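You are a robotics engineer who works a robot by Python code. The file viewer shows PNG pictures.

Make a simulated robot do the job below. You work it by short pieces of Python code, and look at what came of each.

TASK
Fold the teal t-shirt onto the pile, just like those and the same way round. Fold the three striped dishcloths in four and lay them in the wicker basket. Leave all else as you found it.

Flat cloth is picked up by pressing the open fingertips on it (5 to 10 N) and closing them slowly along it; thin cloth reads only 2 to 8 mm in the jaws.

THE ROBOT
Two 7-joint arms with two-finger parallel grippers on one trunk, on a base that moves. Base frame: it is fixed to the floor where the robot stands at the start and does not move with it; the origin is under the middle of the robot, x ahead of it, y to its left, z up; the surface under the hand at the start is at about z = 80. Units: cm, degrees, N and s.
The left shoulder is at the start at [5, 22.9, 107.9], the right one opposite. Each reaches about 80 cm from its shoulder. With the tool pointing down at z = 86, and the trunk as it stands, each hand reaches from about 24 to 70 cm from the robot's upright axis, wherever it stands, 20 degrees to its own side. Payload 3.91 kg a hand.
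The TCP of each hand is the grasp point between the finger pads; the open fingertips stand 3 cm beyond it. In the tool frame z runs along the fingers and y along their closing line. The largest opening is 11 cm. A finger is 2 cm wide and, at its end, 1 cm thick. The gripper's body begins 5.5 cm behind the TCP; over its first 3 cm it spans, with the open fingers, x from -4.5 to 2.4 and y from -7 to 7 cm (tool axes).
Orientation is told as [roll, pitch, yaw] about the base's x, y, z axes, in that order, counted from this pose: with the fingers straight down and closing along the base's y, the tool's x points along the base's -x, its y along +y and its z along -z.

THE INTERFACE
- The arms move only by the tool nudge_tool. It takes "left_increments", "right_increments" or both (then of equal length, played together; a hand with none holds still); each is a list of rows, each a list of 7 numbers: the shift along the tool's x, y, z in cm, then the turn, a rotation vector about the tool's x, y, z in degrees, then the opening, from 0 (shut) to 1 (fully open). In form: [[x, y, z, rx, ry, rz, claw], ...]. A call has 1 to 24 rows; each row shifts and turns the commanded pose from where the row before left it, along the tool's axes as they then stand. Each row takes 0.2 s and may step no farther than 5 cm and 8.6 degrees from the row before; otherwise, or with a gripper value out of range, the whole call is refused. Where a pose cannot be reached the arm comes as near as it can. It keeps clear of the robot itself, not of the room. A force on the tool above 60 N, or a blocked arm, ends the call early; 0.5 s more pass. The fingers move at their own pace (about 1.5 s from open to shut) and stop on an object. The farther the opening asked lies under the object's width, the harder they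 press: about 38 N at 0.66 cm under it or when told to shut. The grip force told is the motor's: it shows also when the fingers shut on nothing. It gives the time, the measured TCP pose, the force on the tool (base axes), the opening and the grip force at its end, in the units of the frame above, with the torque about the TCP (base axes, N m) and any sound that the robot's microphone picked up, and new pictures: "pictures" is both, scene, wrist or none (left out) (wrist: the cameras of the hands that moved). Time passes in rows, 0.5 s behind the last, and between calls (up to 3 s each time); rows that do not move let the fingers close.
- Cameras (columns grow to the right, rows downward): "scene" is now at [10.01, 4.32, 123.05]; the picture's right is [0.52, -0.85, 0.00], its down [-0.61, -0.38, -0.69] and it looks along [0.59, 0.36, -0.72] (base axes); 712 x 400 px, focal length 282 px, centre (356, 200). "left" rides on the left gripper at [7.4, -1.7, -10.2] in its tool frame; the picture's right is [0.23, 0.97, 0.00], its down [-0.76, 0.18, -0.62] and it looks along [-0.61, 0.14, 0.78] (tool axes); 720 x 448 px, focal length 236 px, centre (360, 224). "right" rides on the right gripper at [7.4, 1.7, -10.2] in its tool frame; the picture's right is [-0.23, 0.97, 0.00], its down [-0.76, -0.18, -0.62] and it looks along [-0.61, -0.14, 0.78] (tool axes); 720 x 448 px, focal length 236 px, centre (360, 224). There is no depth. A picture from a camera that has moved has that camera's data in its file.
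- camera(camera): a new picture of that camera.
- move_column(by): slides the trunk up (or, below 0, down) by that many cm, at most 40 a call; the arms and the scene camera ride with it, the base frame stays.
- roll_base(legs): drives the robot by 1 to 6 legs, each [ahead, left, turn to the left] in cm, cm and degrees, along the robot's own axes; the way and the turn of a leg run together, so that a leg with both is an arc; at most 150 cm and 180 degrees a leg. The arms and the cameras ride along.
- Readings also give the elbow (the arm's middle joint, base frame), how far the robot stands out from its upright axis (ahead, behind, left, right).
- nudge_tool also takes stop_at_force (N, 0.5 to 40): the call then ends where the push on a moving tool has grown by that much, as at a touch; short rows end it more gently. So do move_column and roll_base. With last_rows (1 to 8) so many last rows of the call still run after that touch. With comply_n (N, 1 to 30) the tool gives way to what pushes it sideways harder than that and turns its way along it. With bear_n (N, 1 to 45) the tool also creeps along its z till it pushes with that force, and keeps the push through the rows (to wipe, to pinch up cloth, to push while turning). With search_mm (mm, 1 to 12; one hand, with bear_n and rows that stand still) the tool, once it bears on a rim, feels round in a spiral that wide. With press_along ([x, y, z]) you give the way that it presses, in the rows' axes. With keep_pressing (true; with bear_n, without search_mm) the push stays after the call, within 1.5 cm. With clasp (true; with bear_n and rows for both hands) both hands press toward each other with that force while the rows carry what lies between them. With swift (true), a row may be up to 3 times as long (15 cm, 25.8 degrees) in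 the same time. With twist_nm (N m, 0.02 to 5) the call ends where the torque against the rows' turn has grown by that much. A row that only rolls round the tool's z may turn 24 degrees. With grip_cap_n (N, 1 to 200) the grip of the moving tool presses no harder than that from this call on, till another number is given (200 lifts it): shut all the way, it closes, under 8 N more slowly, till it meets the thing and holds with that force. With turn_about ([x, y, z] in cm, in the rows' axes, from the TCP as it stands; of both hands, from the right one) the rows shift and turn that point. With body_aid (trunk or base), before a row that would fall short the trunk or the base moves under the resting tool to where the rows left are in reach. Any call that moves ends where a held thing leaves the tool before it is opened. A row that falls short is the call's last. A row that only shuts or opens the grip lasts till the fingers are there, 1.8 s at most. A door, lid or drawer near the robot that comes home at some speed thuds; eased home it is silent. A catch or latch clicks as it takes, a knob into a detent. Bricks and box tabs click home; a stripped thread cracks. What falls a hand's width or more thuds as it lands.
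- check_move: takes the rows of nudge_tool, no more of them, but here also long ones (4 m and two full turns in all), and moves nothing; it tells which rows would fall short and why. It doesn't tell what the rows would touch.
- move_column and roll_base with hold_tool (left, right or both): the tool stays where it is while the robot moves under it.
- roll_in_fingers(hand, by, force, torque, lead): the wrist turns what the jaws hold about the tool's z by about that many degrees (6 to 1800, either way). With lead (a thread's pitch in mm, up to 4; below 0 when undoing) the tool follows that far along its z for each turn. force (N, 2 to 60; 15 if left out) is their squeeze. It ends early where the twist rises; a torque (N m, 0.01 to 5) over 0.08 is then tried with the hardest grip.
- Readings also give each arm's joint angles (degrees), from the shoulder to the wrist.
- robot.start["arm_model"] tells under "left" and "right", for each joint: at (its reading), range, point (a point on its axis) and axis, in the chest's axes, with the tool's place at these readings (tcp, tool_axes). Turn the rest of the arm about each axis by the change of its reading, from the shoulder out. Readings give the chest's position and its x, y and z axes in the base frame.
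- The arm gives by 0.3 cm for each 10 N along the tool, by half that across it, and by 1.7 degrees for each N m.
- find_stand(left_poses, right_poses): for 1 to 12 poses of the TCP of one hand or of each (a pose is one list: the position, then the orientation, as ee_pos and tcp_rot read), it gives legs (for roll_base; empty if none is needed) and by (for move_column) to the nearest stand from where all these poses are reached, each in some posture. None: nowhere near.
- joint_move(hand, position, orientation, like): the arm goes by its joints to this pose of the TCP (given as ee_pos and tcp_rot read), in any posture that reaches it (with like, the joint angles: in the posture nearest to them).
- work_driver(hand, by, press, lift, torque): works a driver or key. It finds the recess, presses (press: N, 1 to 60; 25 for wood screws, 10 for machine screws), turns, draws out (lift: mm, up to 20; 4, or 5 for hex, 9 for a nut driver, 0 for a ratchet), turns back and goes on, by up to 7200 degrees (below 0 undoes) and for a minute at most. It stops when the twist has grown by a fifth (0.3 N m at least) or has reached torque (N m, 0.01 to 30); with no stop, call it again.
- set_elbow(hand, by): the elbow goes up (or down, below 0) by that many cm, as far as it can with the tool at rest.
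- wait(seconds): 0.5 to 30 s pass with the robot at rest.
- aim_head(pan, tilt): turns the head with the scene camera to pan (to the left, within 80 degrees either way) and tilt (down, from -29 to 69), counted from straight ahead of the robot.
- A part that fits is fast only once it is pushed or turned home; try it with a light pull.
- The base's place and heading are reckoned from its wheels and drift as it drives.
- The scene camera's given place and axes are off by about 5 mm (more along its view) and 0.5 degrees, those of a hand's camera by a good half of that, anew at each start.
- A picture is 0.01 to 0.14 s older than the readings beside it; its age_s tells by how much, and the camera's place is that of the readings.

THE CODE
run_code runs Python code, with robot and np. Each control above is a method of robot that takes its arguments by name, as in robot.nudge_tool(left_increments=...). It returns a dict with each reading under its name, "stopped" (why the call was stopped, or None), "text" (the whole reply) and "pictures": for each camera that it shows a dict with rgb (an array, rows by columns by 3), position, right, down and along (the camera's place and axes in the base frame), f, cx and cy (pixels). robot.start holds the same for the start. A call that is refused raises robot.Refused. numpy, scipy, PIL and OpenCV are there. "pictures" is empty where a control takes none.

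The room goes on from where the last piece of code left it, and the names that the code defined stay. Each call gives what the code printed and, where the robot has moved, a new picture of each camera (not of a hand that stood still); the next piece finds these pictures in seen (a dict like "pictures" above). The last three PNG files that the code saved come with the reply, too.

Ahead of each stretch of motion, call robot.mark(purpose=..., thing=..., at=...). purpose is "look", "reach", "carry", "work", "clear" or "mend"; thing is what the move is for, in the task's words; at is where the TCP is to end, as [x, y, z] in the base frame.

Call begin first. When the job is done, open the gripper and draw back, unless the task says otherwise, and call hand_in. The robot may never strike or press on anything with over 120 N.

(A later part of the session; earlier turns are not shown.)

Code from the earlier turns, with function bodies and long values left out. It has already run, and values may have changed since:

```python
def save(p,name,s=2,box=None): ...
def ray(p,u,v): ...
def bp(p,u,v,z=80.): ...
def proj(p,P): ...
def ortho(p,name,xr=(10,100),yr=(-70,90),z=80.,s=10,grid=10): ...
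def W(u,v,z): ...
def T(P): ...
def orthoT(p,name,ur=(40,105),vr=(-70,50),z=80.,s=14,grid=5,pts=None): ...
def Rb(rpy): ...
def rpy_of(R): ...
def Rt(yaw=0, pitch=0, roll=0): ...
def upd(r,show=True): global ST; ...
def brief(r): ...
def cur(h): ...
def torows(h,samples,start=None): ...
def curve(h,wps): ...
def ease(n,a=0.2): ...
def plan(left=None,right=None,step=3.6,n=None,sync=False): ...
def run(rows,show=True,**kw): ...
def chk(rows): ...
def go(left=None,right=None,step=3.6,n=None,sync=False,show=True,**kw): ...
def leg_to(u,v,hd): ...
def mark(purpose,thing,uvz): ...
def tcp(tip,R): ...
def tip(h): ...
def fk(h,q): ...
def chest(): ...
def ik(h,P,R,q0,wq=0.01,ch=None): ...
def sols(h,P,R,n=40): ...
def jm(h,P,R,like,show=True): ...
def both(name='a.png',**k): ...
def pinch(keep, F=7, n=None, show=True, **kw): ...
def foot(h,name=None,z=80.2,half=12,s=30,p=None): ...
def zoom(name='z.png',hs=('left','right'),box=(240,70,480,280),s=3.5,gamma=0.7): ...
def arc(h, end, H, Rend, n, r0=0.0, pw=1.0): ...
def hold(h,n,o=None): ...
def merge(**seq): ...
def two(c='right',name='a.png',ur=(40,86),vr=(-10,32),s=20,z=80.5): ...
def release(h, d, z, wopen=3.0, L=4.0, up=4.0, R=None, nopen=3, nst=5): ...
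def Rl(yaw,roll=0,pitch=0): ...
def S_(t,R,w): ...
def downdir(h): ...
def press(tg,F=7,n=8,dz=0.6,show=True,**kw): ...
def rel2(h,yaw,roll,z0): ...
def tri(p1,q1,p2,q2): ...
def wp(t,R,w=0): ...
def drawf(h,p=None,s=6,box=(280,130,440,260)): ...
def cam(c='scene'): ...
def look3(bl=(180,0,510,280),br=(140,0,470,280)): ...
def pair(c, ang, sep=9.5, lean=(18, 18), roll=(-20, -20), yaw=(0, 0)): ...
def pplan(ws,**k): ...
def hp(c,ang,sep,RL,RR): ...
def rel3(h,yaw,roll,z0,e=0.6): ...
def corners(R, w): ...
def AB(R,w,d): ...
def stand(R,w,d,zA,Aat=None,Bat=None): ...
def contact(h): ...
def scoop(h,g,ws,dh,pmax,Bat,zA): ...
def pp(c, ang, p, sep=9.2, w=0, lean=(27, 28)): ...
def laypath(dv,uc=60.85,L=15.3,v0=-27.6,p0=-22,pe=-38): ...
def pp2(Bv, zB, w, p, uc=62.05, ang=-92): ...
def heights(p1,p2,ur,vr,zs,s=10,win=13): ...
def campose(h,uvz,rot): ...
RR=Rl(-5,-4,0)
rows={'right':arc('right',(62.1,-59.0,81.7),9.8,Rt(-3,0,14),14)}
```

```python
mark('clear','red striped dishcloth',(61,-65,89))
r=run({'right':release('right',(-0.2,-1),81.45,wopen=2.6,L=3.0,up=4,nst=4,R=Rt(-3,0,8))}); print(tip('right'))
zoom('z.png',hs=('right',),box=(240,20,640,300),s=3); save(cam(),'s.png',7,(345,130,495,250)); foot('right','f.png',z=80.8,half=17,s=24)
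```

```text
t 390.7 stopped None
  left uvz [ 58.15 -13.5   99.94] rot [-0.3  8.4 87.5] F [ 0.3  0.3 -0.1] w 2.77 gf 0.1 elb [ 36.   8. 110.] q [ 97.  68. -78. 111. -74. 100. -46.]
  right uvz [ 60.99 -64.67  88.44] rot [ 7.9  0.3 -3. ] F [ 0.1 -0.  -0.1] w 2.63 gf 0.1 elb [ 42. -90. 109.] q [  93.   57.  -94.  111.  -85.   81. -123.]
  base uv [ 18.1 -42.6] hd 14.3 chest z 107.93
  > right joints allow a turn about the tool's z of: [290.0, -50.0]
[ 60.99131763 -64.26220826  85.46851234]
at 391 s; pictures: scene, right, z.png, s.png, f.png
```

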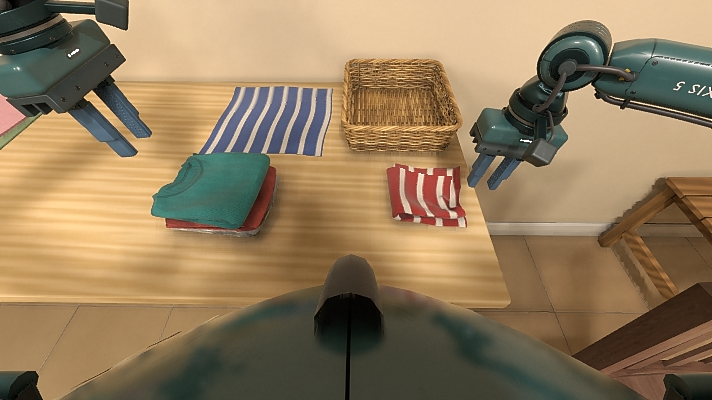

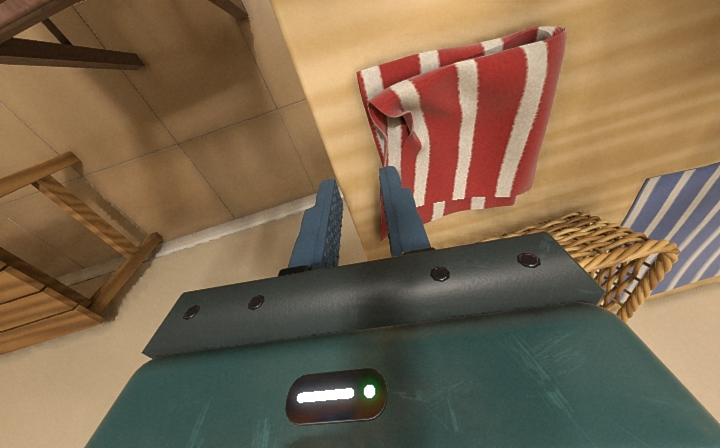

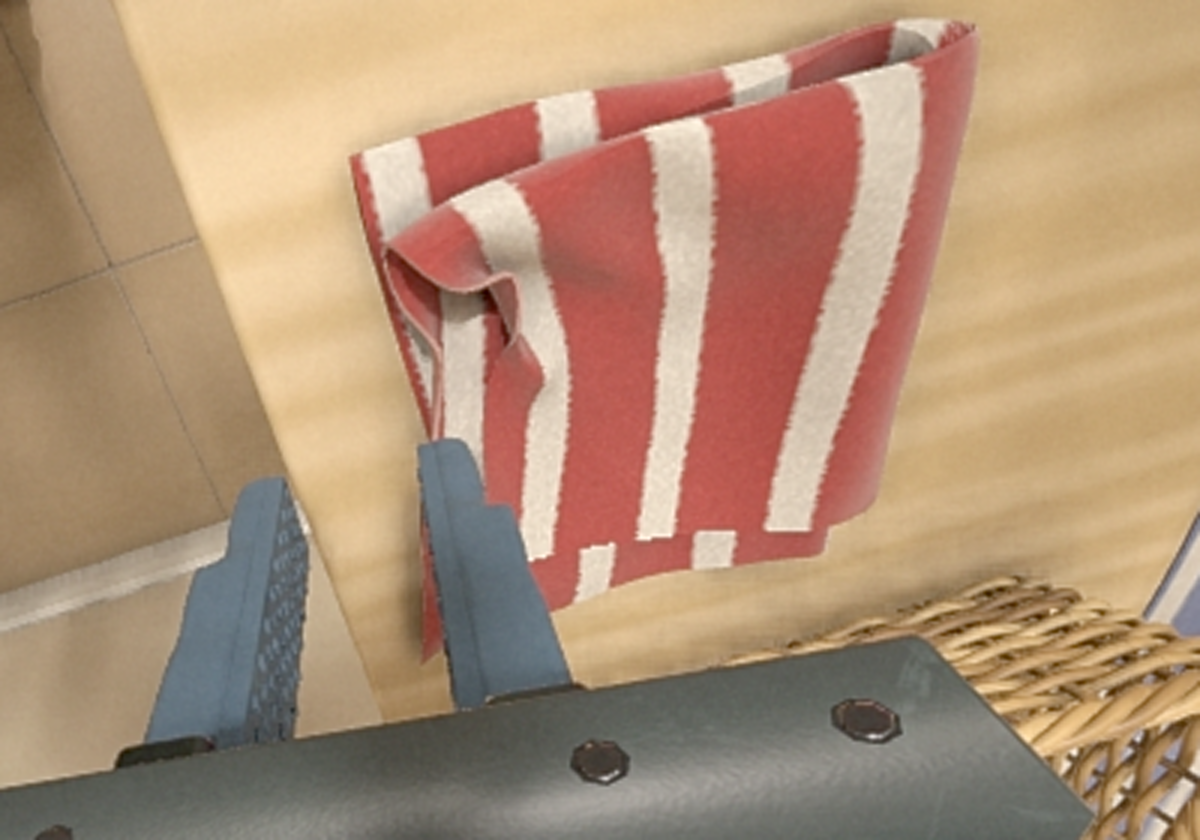

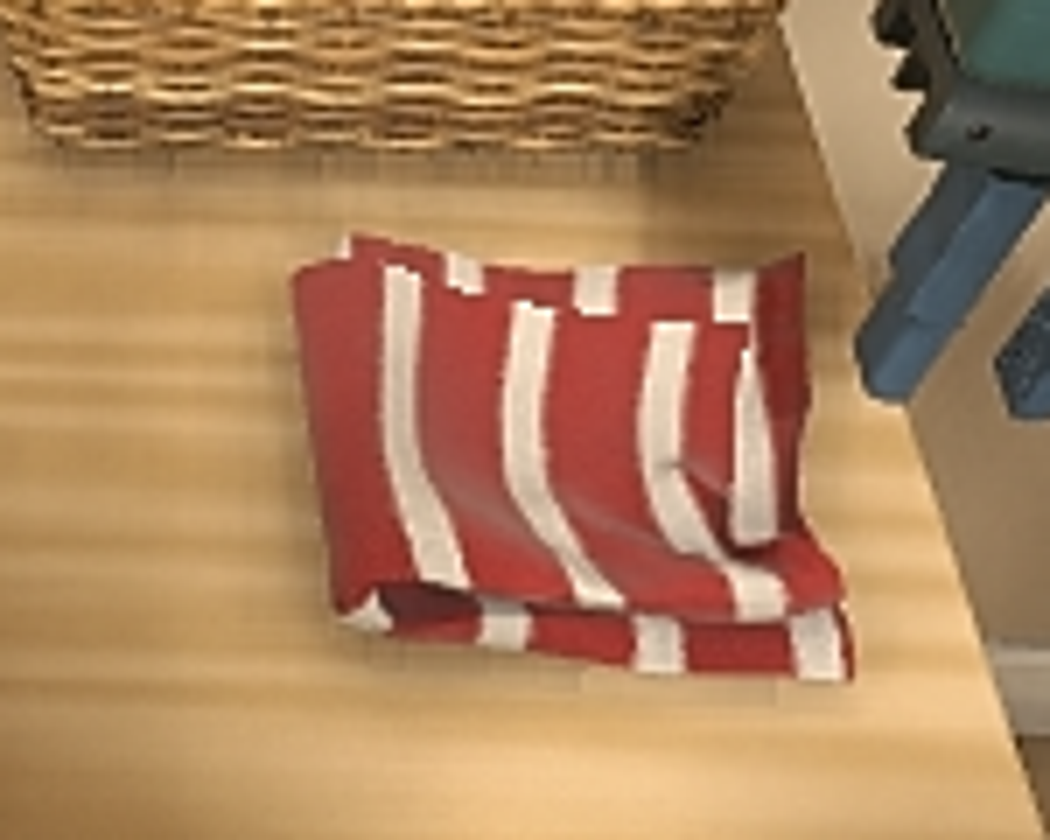

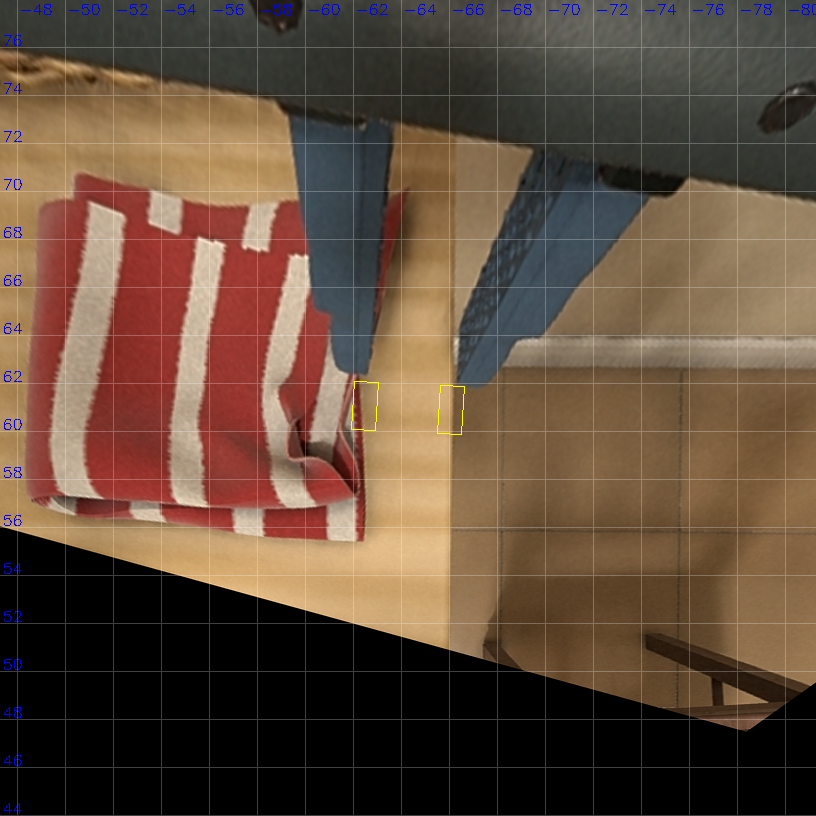

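```python
RR=Rl(-3,-7,0)
mark('reach','red striped dishcloth',(63,-49.8,87))
r=go(right=[wp((62,-57,86.3),Rt(-3,0,2),3.2),wp((63,-50.0,84.6),RR,3.6)],step=3)
foot('right','f.png',z=81.2,half=10,s=36); pr,ps=cam('right'),cam(); save(pr,'z.png',3,(160,20,560,300))
```

```text
t 392.7 stopped None
  left uvz [ 58.15 -13.52  99.95] rot [-0.3  8.4 87.5] F [ 0.2  0.6 -0.3] w 2.77 gf 0.1 elb [ 36.   8. 110.] q [ 97.  68. -78. 111. -74. 100. -46.]
  right uvz [ 63.   -49.58  87.58] rot [-7.  -0.1 -2.9] F [0.3 0.  0.3] w 3.66 gf 0.1 elb [ 53. -75. 110.] q [  94.   22.  -98.   95.  -88.   90. -104.]
  base uv [ 18.1 -42.6] hd 14.3 chest z 107.96
  > right joints allow a turn about the tool's z of: [270.0, -60.0]
at 393 s; pictures: scene, right, f.png, z.png
```

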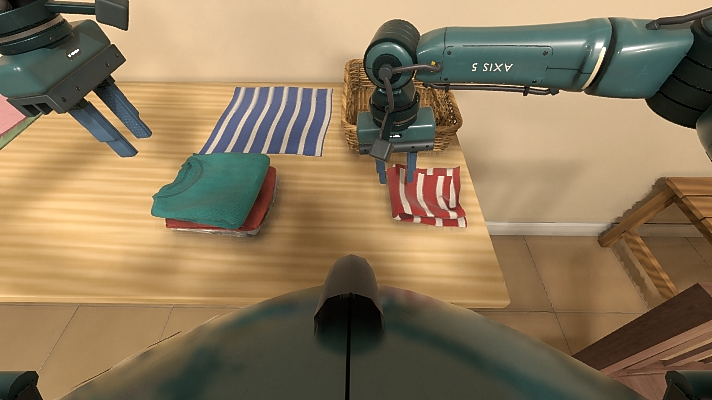

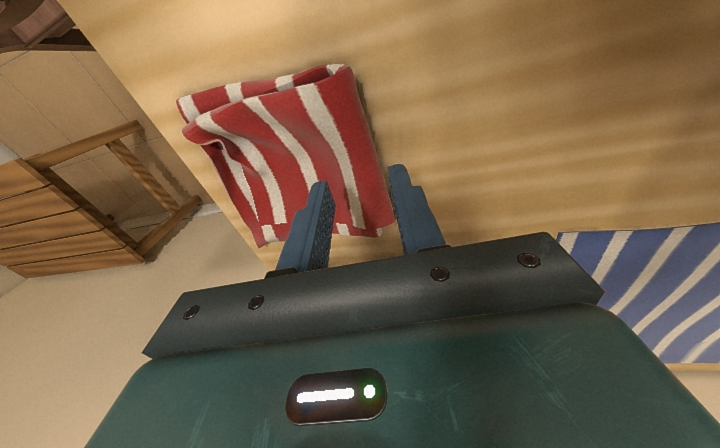

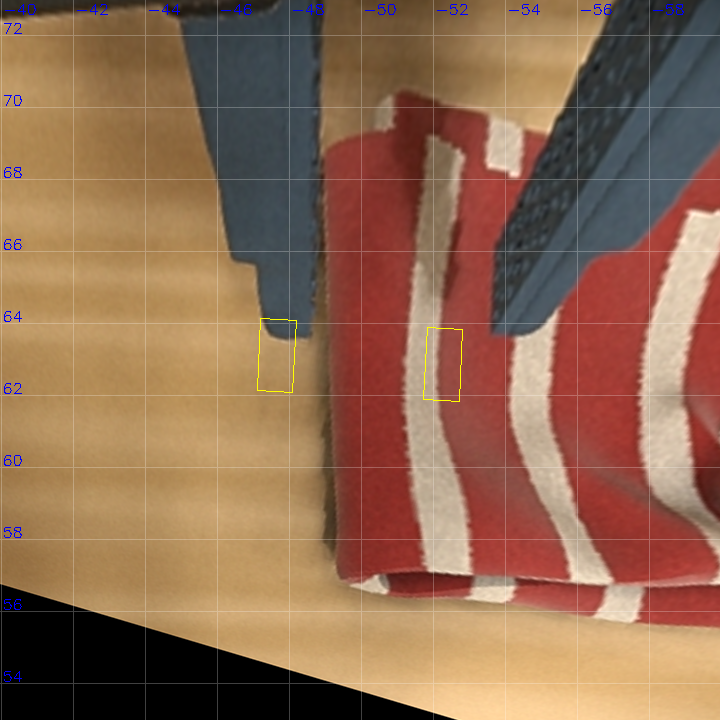

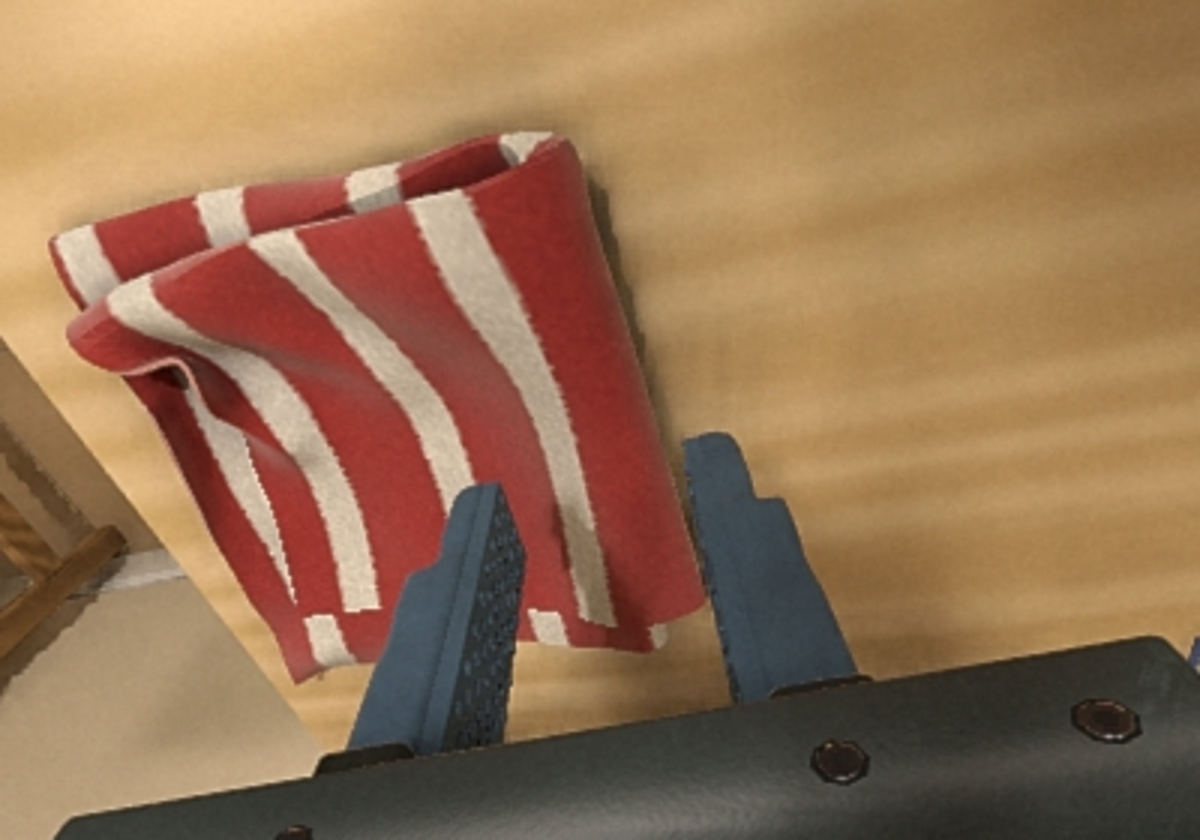

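```python
RR=Rl(-1,-8,0)
r=go(right=[wp((62.9,-50.3,81.1),RR,4.0)],n=4,show=False)
r=press({'right':None},F=6,n=5,dz=0.6,show=False); print(tip('right'),contact('right'))
r=pinch({'right':(0,-1)},F=6); print(tip('right'))
zoom('z0.png',hs=('right',),box=(180,40,500,280),s=3)
if r['right_gripper_width']>0.3:
    mark('carry','red striped dishcloth',(68,-54,102))
    r=go(right=[wp((63,-53,85),Rt(-1,0,-5),0),wp((63.3,-56,91),Rt(-1,0,0),0),wp((66,-53,98),Rt(-1,-4,0),0),wp((69,-48,101),Rt(-1,-8,0),0)],step=2.8); print(tip('right'))
    zoom('z.png',hs=('right',),box=(180,40,500,280),s=3); save(cam(),'s.png',6,(320,40,490,200))
```

```text
[ 62.90462076 -50.34913419  80.50776101] [-0.8  2.5 -0.8]
t 397.7 stopped None
  left uvz [ 58.12 -13.49  99.95] rot [-0.3  8.4 87.5] F [ 0.4  0.4 -0.1] w 2.77 gf 0.0 elb [ 36.   8. 110.] q [ 97.  68. -78. 111. -74. 100. -46.]
  right uvz [ 62.91 -51.64  83.48] rot [-7.8 -0.2 -1. ] F [0.6 1.5 5.5] w 0.85 gf 27.3 elb [ 52. -77. 108.] q [  91.   24. -101.   97.  -93.   87. -106.]
  base uv [ 18.1 -42.6] hd 14.3 chest z 107.96
  > right joints allow a turn about the tool's z of: [280.0, -60.0]
[ 62.91816057 -52.05181987  80.50777459]
t 400.3 stopped None
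  left uvz [ 58.15 -13.5   99.94] rot [-0.3  8.4 87.5] F [0.6 0.3 0. ] w 2.77 gf 0.0 elb [ 36.   8. 110.] q [ 97.  68. -78. 111. -74. 100. -46.]
  right uvz [ 68.61 -47.97 103.7 ] rot [-0.2 -7.6 -1. ] F [ 0.7 -0.4  0. ] w 0.63 gf 19.0 elb [ 52. -74. 117.] q [ 108.   19.  -88.   82.  -81.   96. -115.]
  base uv [ 18.1 -42.6] hd 14.3 chest z 107.98
  > right joints allow a turn about the tool's z of: [290.0, -50.0]
[ 69.00868267 -47.99120569 100.7263715 ]
at 401 s; pictures: scene, right, z0.png, z.png, s.png
```

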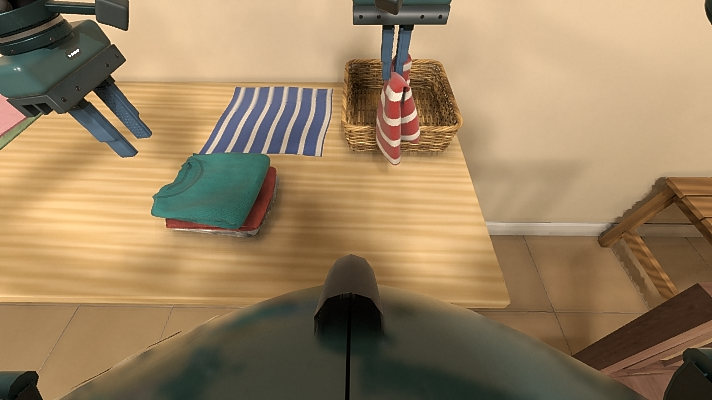

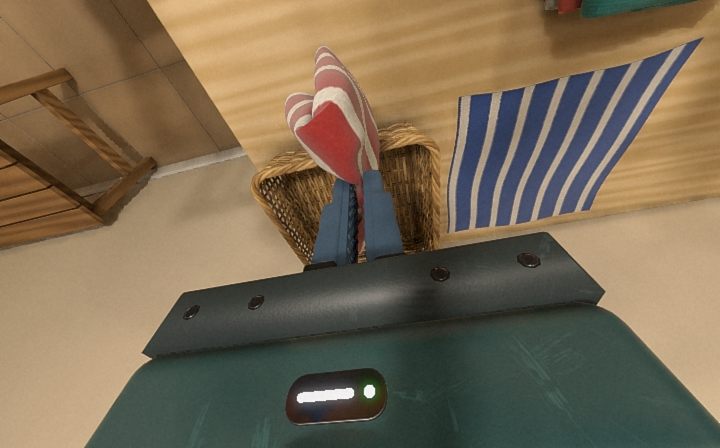

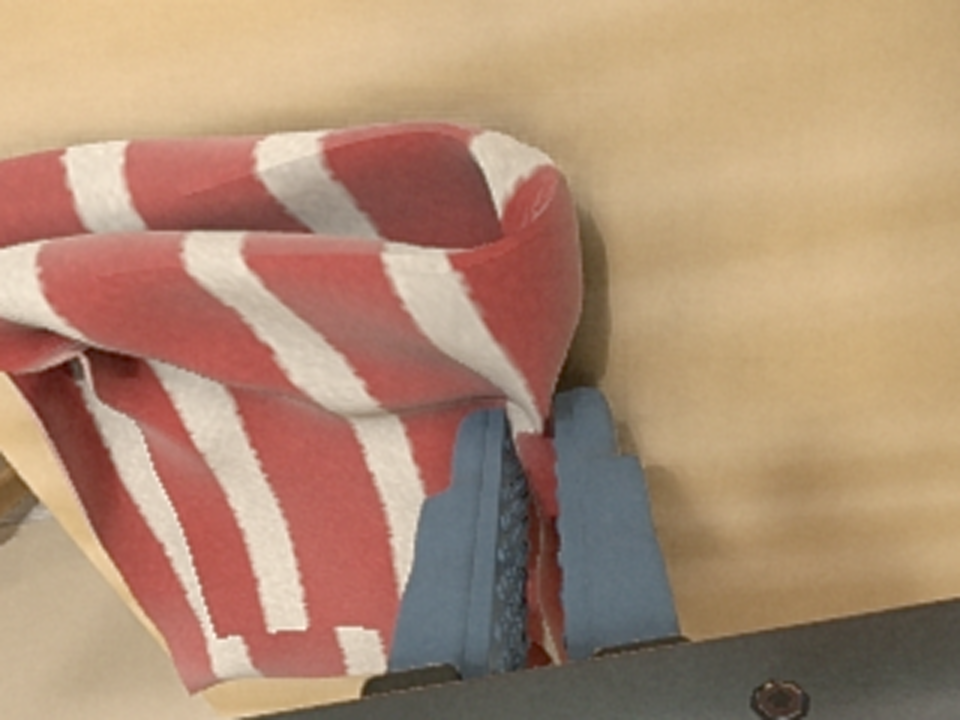

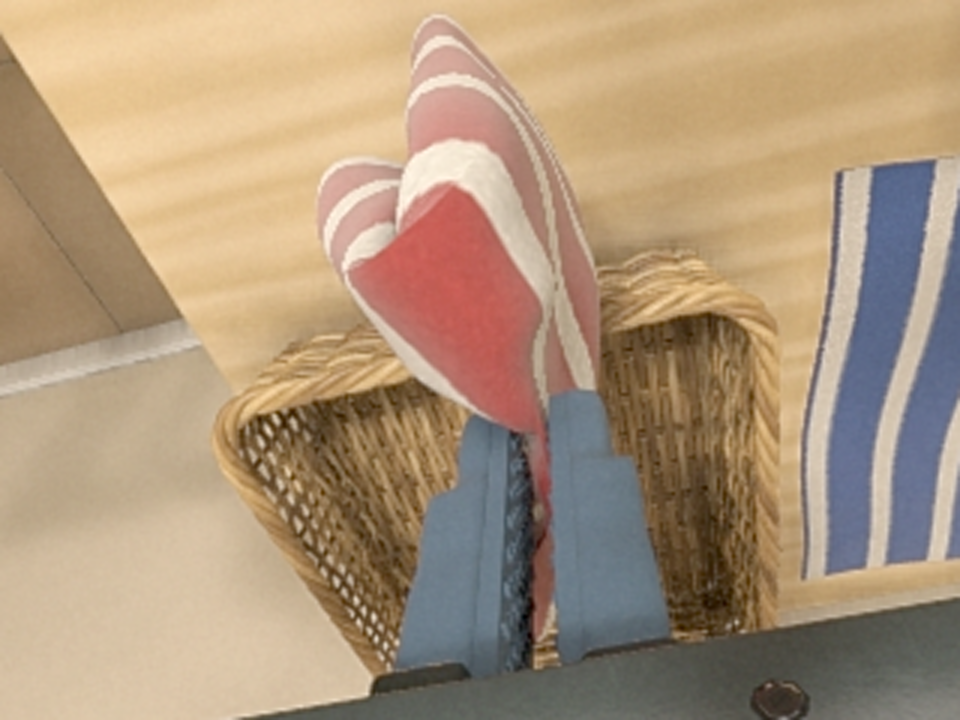

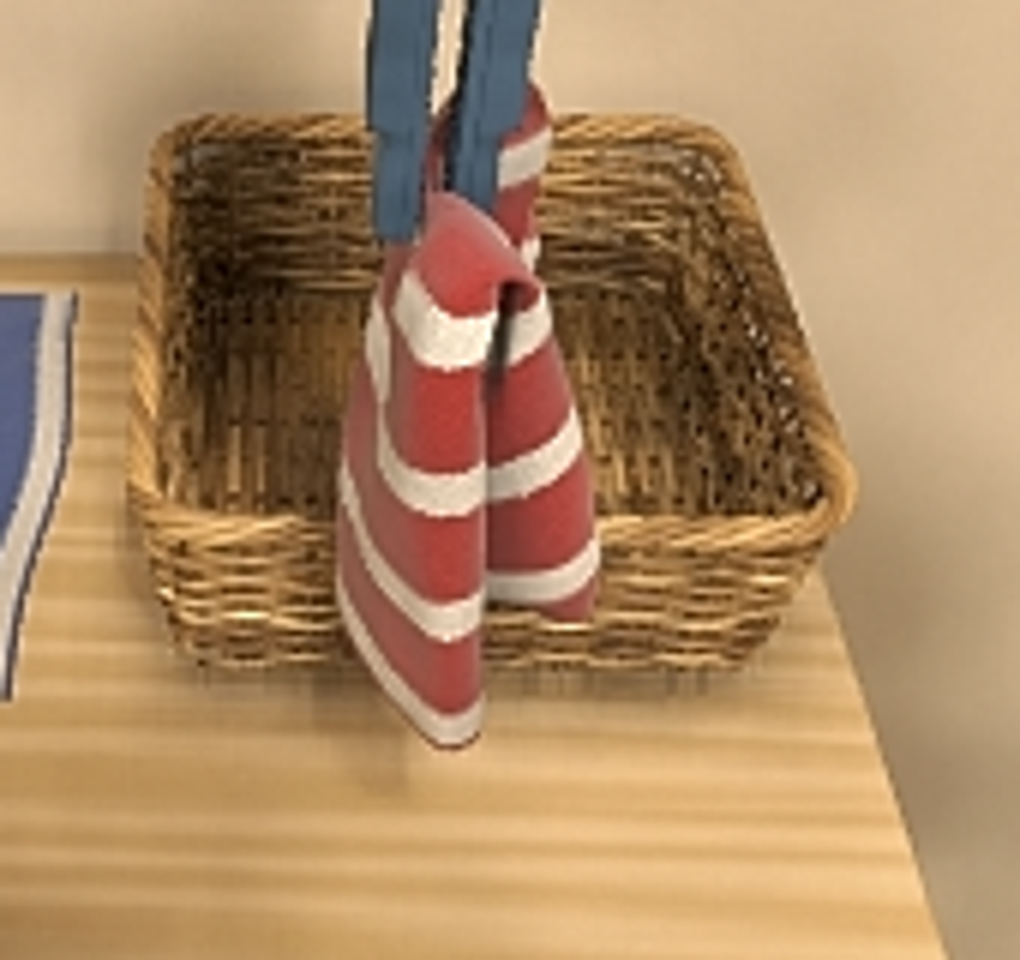

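```python
ps,pr=cam(),cam('right'); print(tri(ps,(395.8,164.2),pr,(325,45)))
d=T(ray(ps,395.8,164.2)); o=T(ps['position']); print([(o+d*(u-o[0])/d[0]).round(1) for u in(62,63,64)])
def basketpath(du=0,z0=80.9,uc=86.3,L=10.6,pf=-17):
    u=uc+du
    return [wp((u-6,-55,101.5),Rt(-1,-12,0),0),wp((u,-58,99),Rt(-1,pf,0),0),wp((u,-58,z0+L+1.5),Rt(-1,pf,-3),0),wp((u,-55.5,z0+L-1.2),Rt(-1,pf,-8),0),wp((u,-51.6,z0+6.3),Rt(-1,pf,-10),0),wp((u,-48.9,z0+3.2),Rt(-1,pf,-8),0),wp((u,-48.2,z0+1.5),Rt(-1,pf,-5),0)]
c=chk(plan(right=basketpath(-3.2),step=2.8))
```

```text
(array([ 63.1, -49.4,  88.3]), 0.07)
[array([ 62. , -49.2,  89.4]), array([ 63. , -49.4,  88.4]), array([ 64. , -49.6,  87.4])]
rows 17 | every row is in reach
at 402 s; pictures: scene
```

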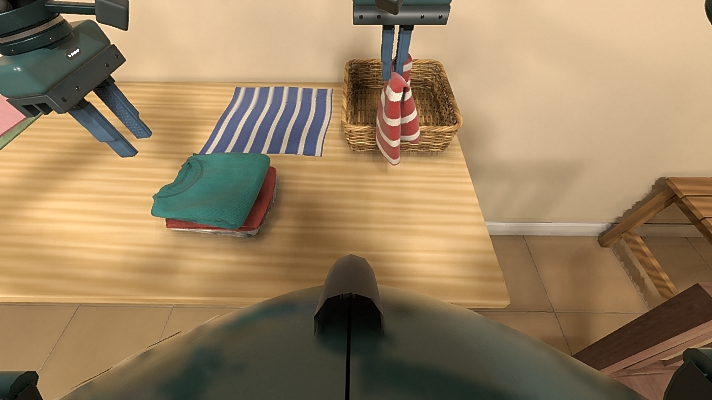

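```python
mark('carry','red striped dishcloth',(85.5,-48,85.3))
r=upd(robot.roll_base(legs=[leg_to(21.3,-42.6,14.2)]))
def Rk(p,ro,yaw=-9): return Rt(yaw,p,ro)
ws=[wp((77,-53,103),Rk(-11,0,-4),0),wp((84,-57.5,102.5),Rk(-15,0),0),wp((86.2,-58,99),Rk(-16,0),0),wp((86.3,-57.8,94.6),Rk(-16,-3),0)]
rows=plan(right=ws,step=3.0); c=chk(rows)
if 'every row' in c['text']:
    r=run(rows); print(tip('right')); zoom('z.png',hs=('right',),box=(160,20,560,300),s=3); save(cam(),'s.png',6,(320,20,490,180))
```

```text
t 402.6 stopped None
  left uvz [ 61.39 -13.54  99.89] rot [-0.3  8.4 87.4] F [ 0.3  0.3 -0.3] w 2.77 gf 0.1 elb [ 40.   8. 110.] q [ 97.  68. -78. 111. -74. 100. -46.]
  right uvz [ 71.81 -48.08 103.7 ] rot [-0.2 -7.6 -1.1] F [ 0.5 -0.2  0.1] w 0.63 gf 19.1 elb [ 55. -74. 117.] q [ 108.   19.  -88.   82.  -82.   96. -115.]
  base uv [ 21.3 -42.9] hd 14.2 chest z 107.99
rows 10 | every row is in reach
t 405.0 stopped None
  left uvz [ 61.36 -13.53  99.92] rot [-0.3  8.4 87.4] F [ 0.1  0.3 -0.4] w 2.77 gf 0.0 elb [ 40.   8. 110.] q [ 97.  68. -78. 111. -74. 100. -46.]
  right uvz [ 85.48 -57.65  97.47] rot [ -0.4 -16.3  -9.5] F [ 1.  -0.6  0.7] w 0.63 gf 19.2 elb [ 56. -74. 113.] q [ 100.   19.  -94.   58.  -94.   84. -131.]
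  base uv [ 21.3 -42.9] hd 14.2 chest z 107.99
  > right joints allow a turn about the tool's z of: [300.0, -40.0]
[ 86.30876252 -57.81206304  94.59065429]
at 406 s; pictures: scene, right, left, z.png, s.png
```

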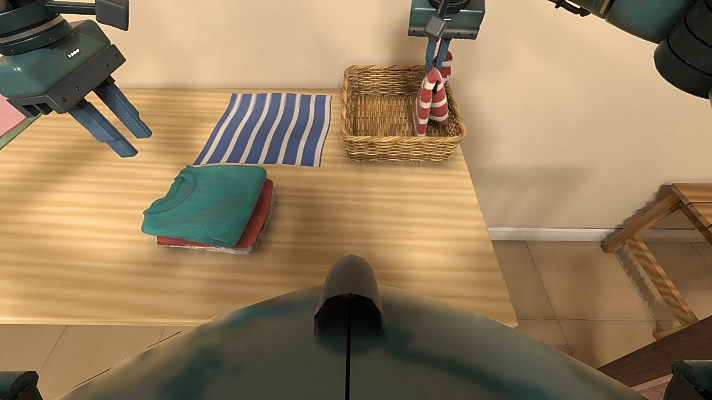

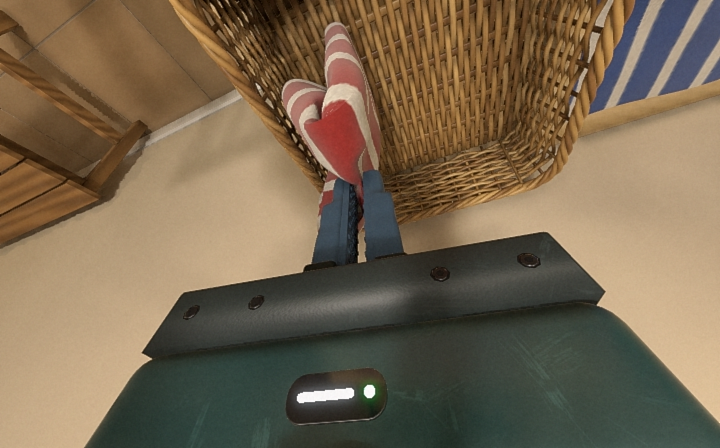

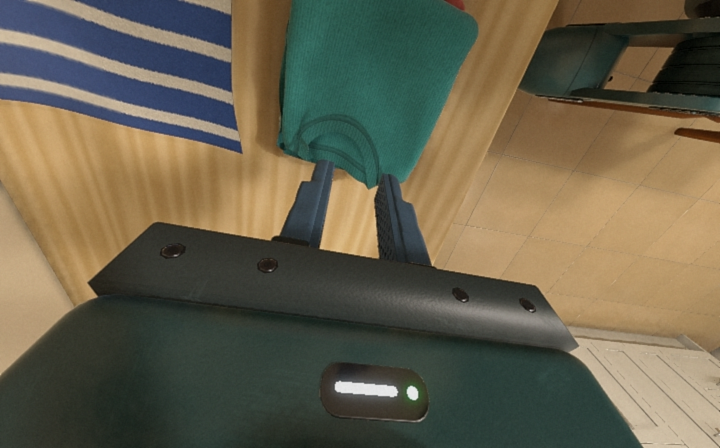

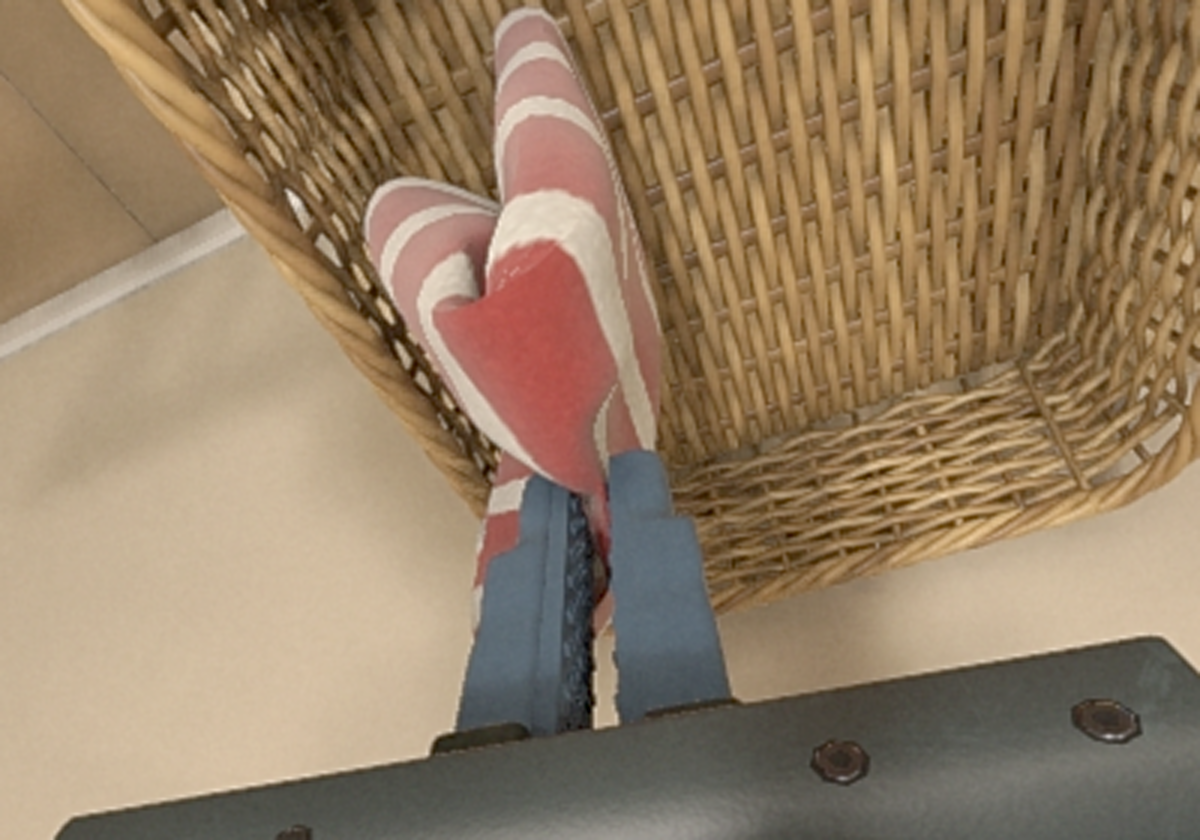

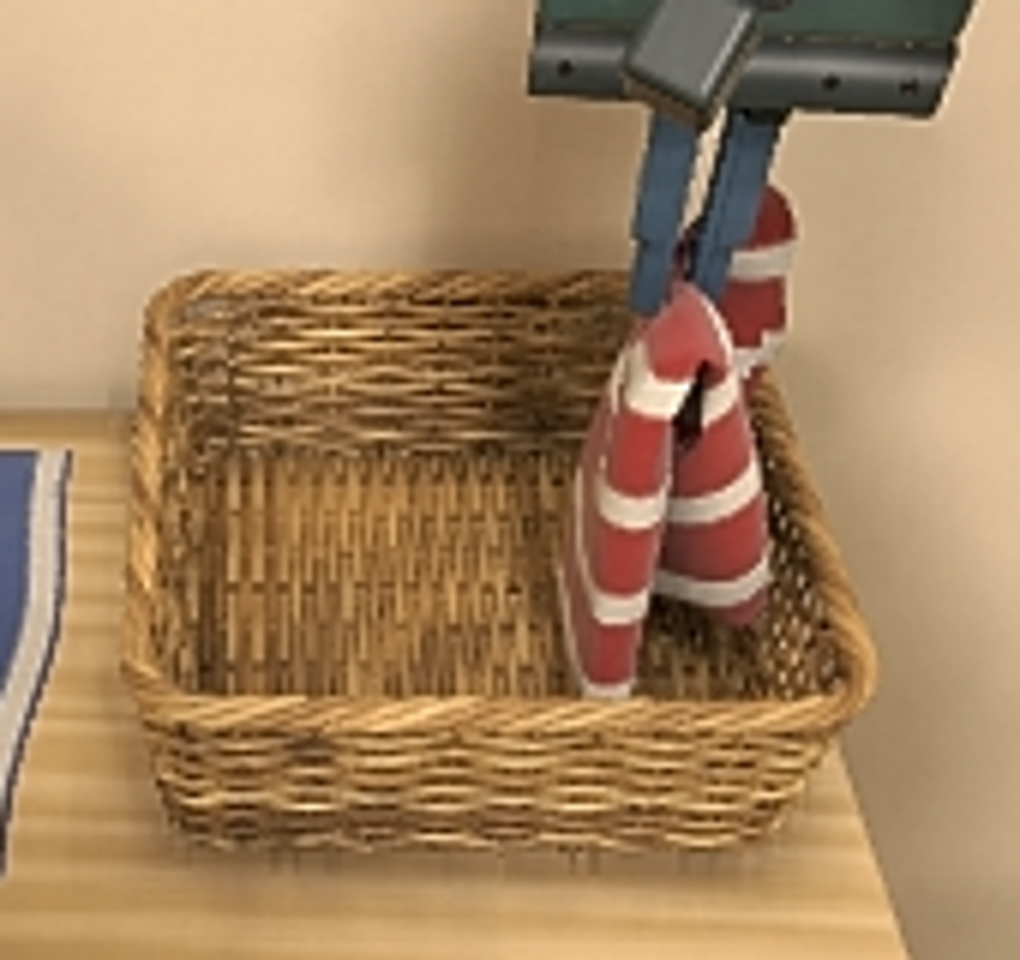

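```python
ws=[wp((86.4,-56.6,92.4),Rk(-16,-7),0),wp((86.5,-53.8,89.8),Rk(-16,-12),0),wp((86.5,-50.8,86.6),Rk(-16,-12),0),wp((86.5,-48.6,84),Rk(-16,-8),0),wp((86.5,-48,82.8),Rk(-16,-5),0)]
rows=plan(right=ws,step=2.0); c=chk(rows)
if 'every row' in c['text']:
    r=run(rows); print(tip('right')); zoom('z.png',hs=('right',),box=(100,0,560,300),s=2.7); foot('right','f.png',z=81.3,half=15,s=28)
```

```text
rows 10 | every row is in reach
t 407.9 stopped None
  left uvz [ 61.37 -13.54  99.91] rot [-0.3  8.4 87.4] F [ 0.   0.6 -0.5] w 2.77 gf 0.1 elb [ 40.   8. 110.] q [ 97.  68. -78. 111. -74. 100. -46.]
  right uvz [ 85.63 -47.68  85.77] rot [ -2.2 -16.6  -9.1] F [ 0.8 -0.4  0.8] w 0.63 gf 18.5 elb [ 57. -65. 107.] q [  89.    3.  -98.   46. -100.   76. -124.]
  base uv [ 21.3 -42.9] hd 14.2 chest z 107.99
  > right joints allow a turn about the tool's z of: [300.0, -40.0]
[ 86.4557173  -47.93087137  82.89715137]
at 408 s; pictures: scene, right, z.png, f.png
```

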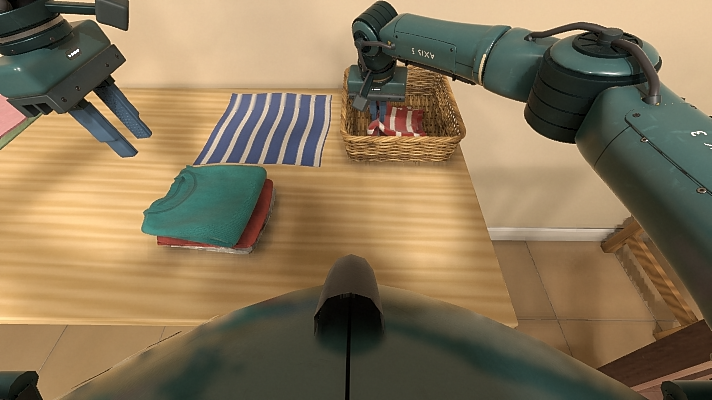

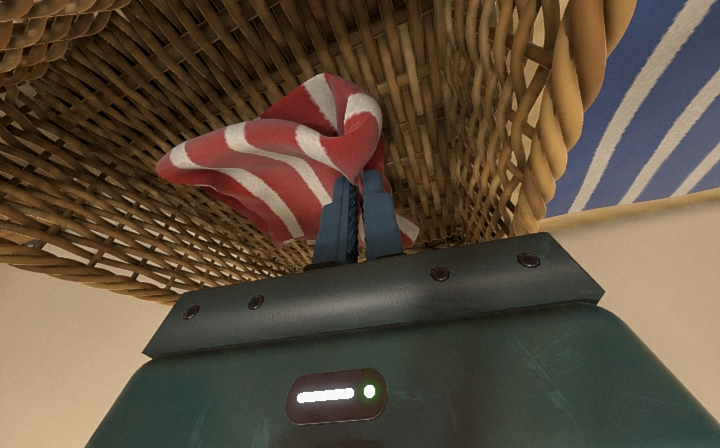

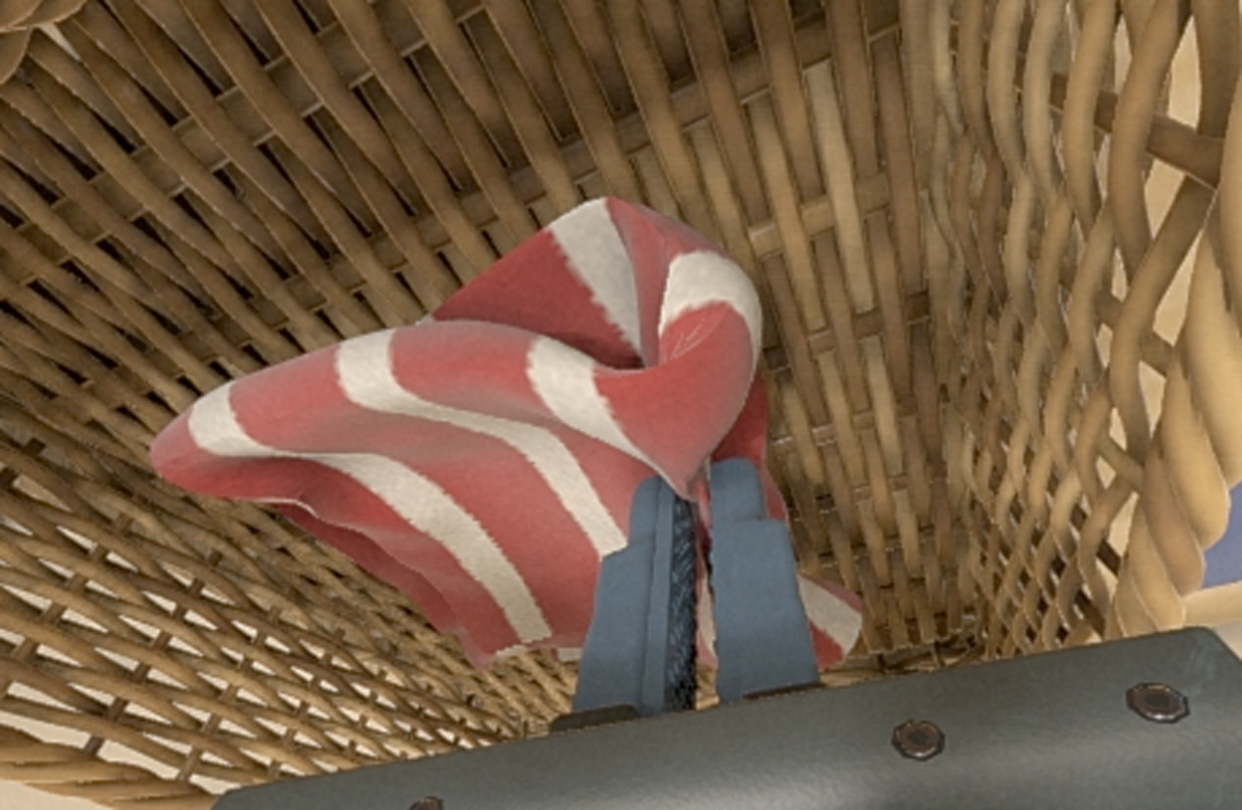

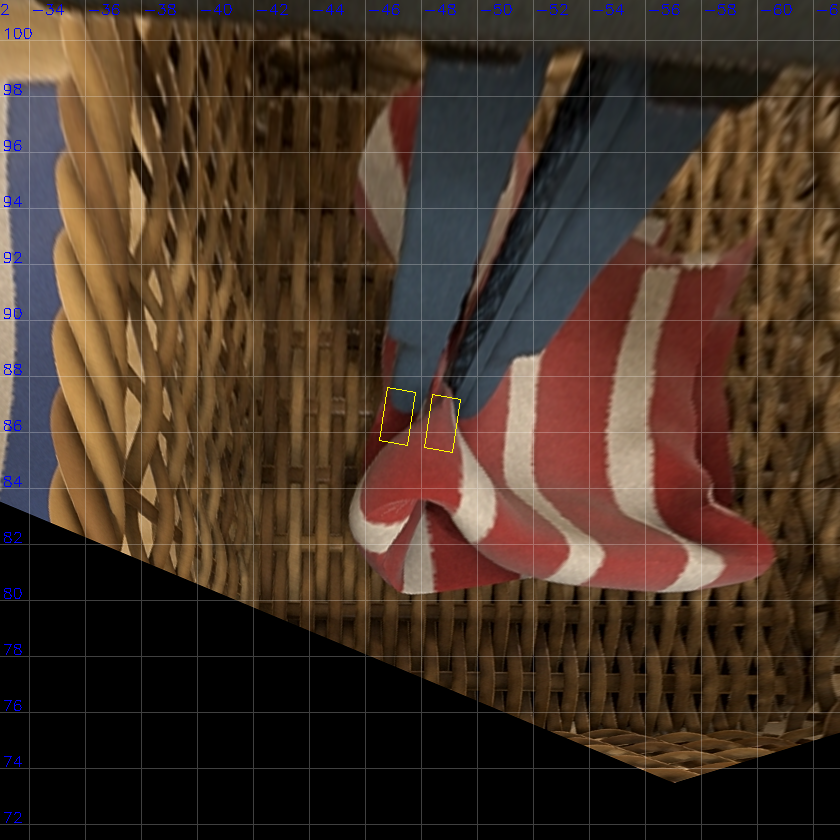

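```python
R=Rk(-16,-4); t=tip('right')
sm=[S_((t[0],t[1]+dv,z),R,w) for dv,z,w in((0.3,82.7,1.3),(0.65,82.7,2.0),(1.0,82.7,2.6),(1.8,82.6,2.6),(2.6,82.6,2.6),(2.9,83.4,2.6),(2.4,85.5,2.6),(1.2,88.5,2.6))]
mark('clear','red striped dishcloth',(84,-48,96)); r=run({'right':torows('right',sm)},False)
r=go(right=[wp((84,-48.5,93),Rt(-12,-12,0),2.8)],n=3)
zoom('z.png',hs=('right',),box=(160,0,560,260),s=3); save(cam(),'s.png',7,(330,50,480,175)); foot('right','f.png',z=81.6,half=16,s=28)
```

```text
t 411.1 stopped None
  left uvz [ 61.36 -13.53  99.91] rot [-0.3  8.4 87.4] F [ 0.5  0.6 -0.2] w 2.77 gf 0.0 elb [ 40.   8. 110.] q [ 97.  68. -78. 111. -74. 100. -46.]
  right uvz [ 83.3  -48.46  95.88] rot [  2.3 -11.7 -12.6] F [ 0.5 -0.1  0.5] w 2.89 gf 0.1 elb [ 57. -68. 112.] q [  98.    8.  -92.   54.  -92.   86. -122.]
  base uv [ 21.3 -42.9] hd 14.2 chest z 107.99
  > right joints allow a turn about the tool's z of: [290.0, -50.0]
at 411 s; pictures: scene, right, z.png, s.png, f.png
```

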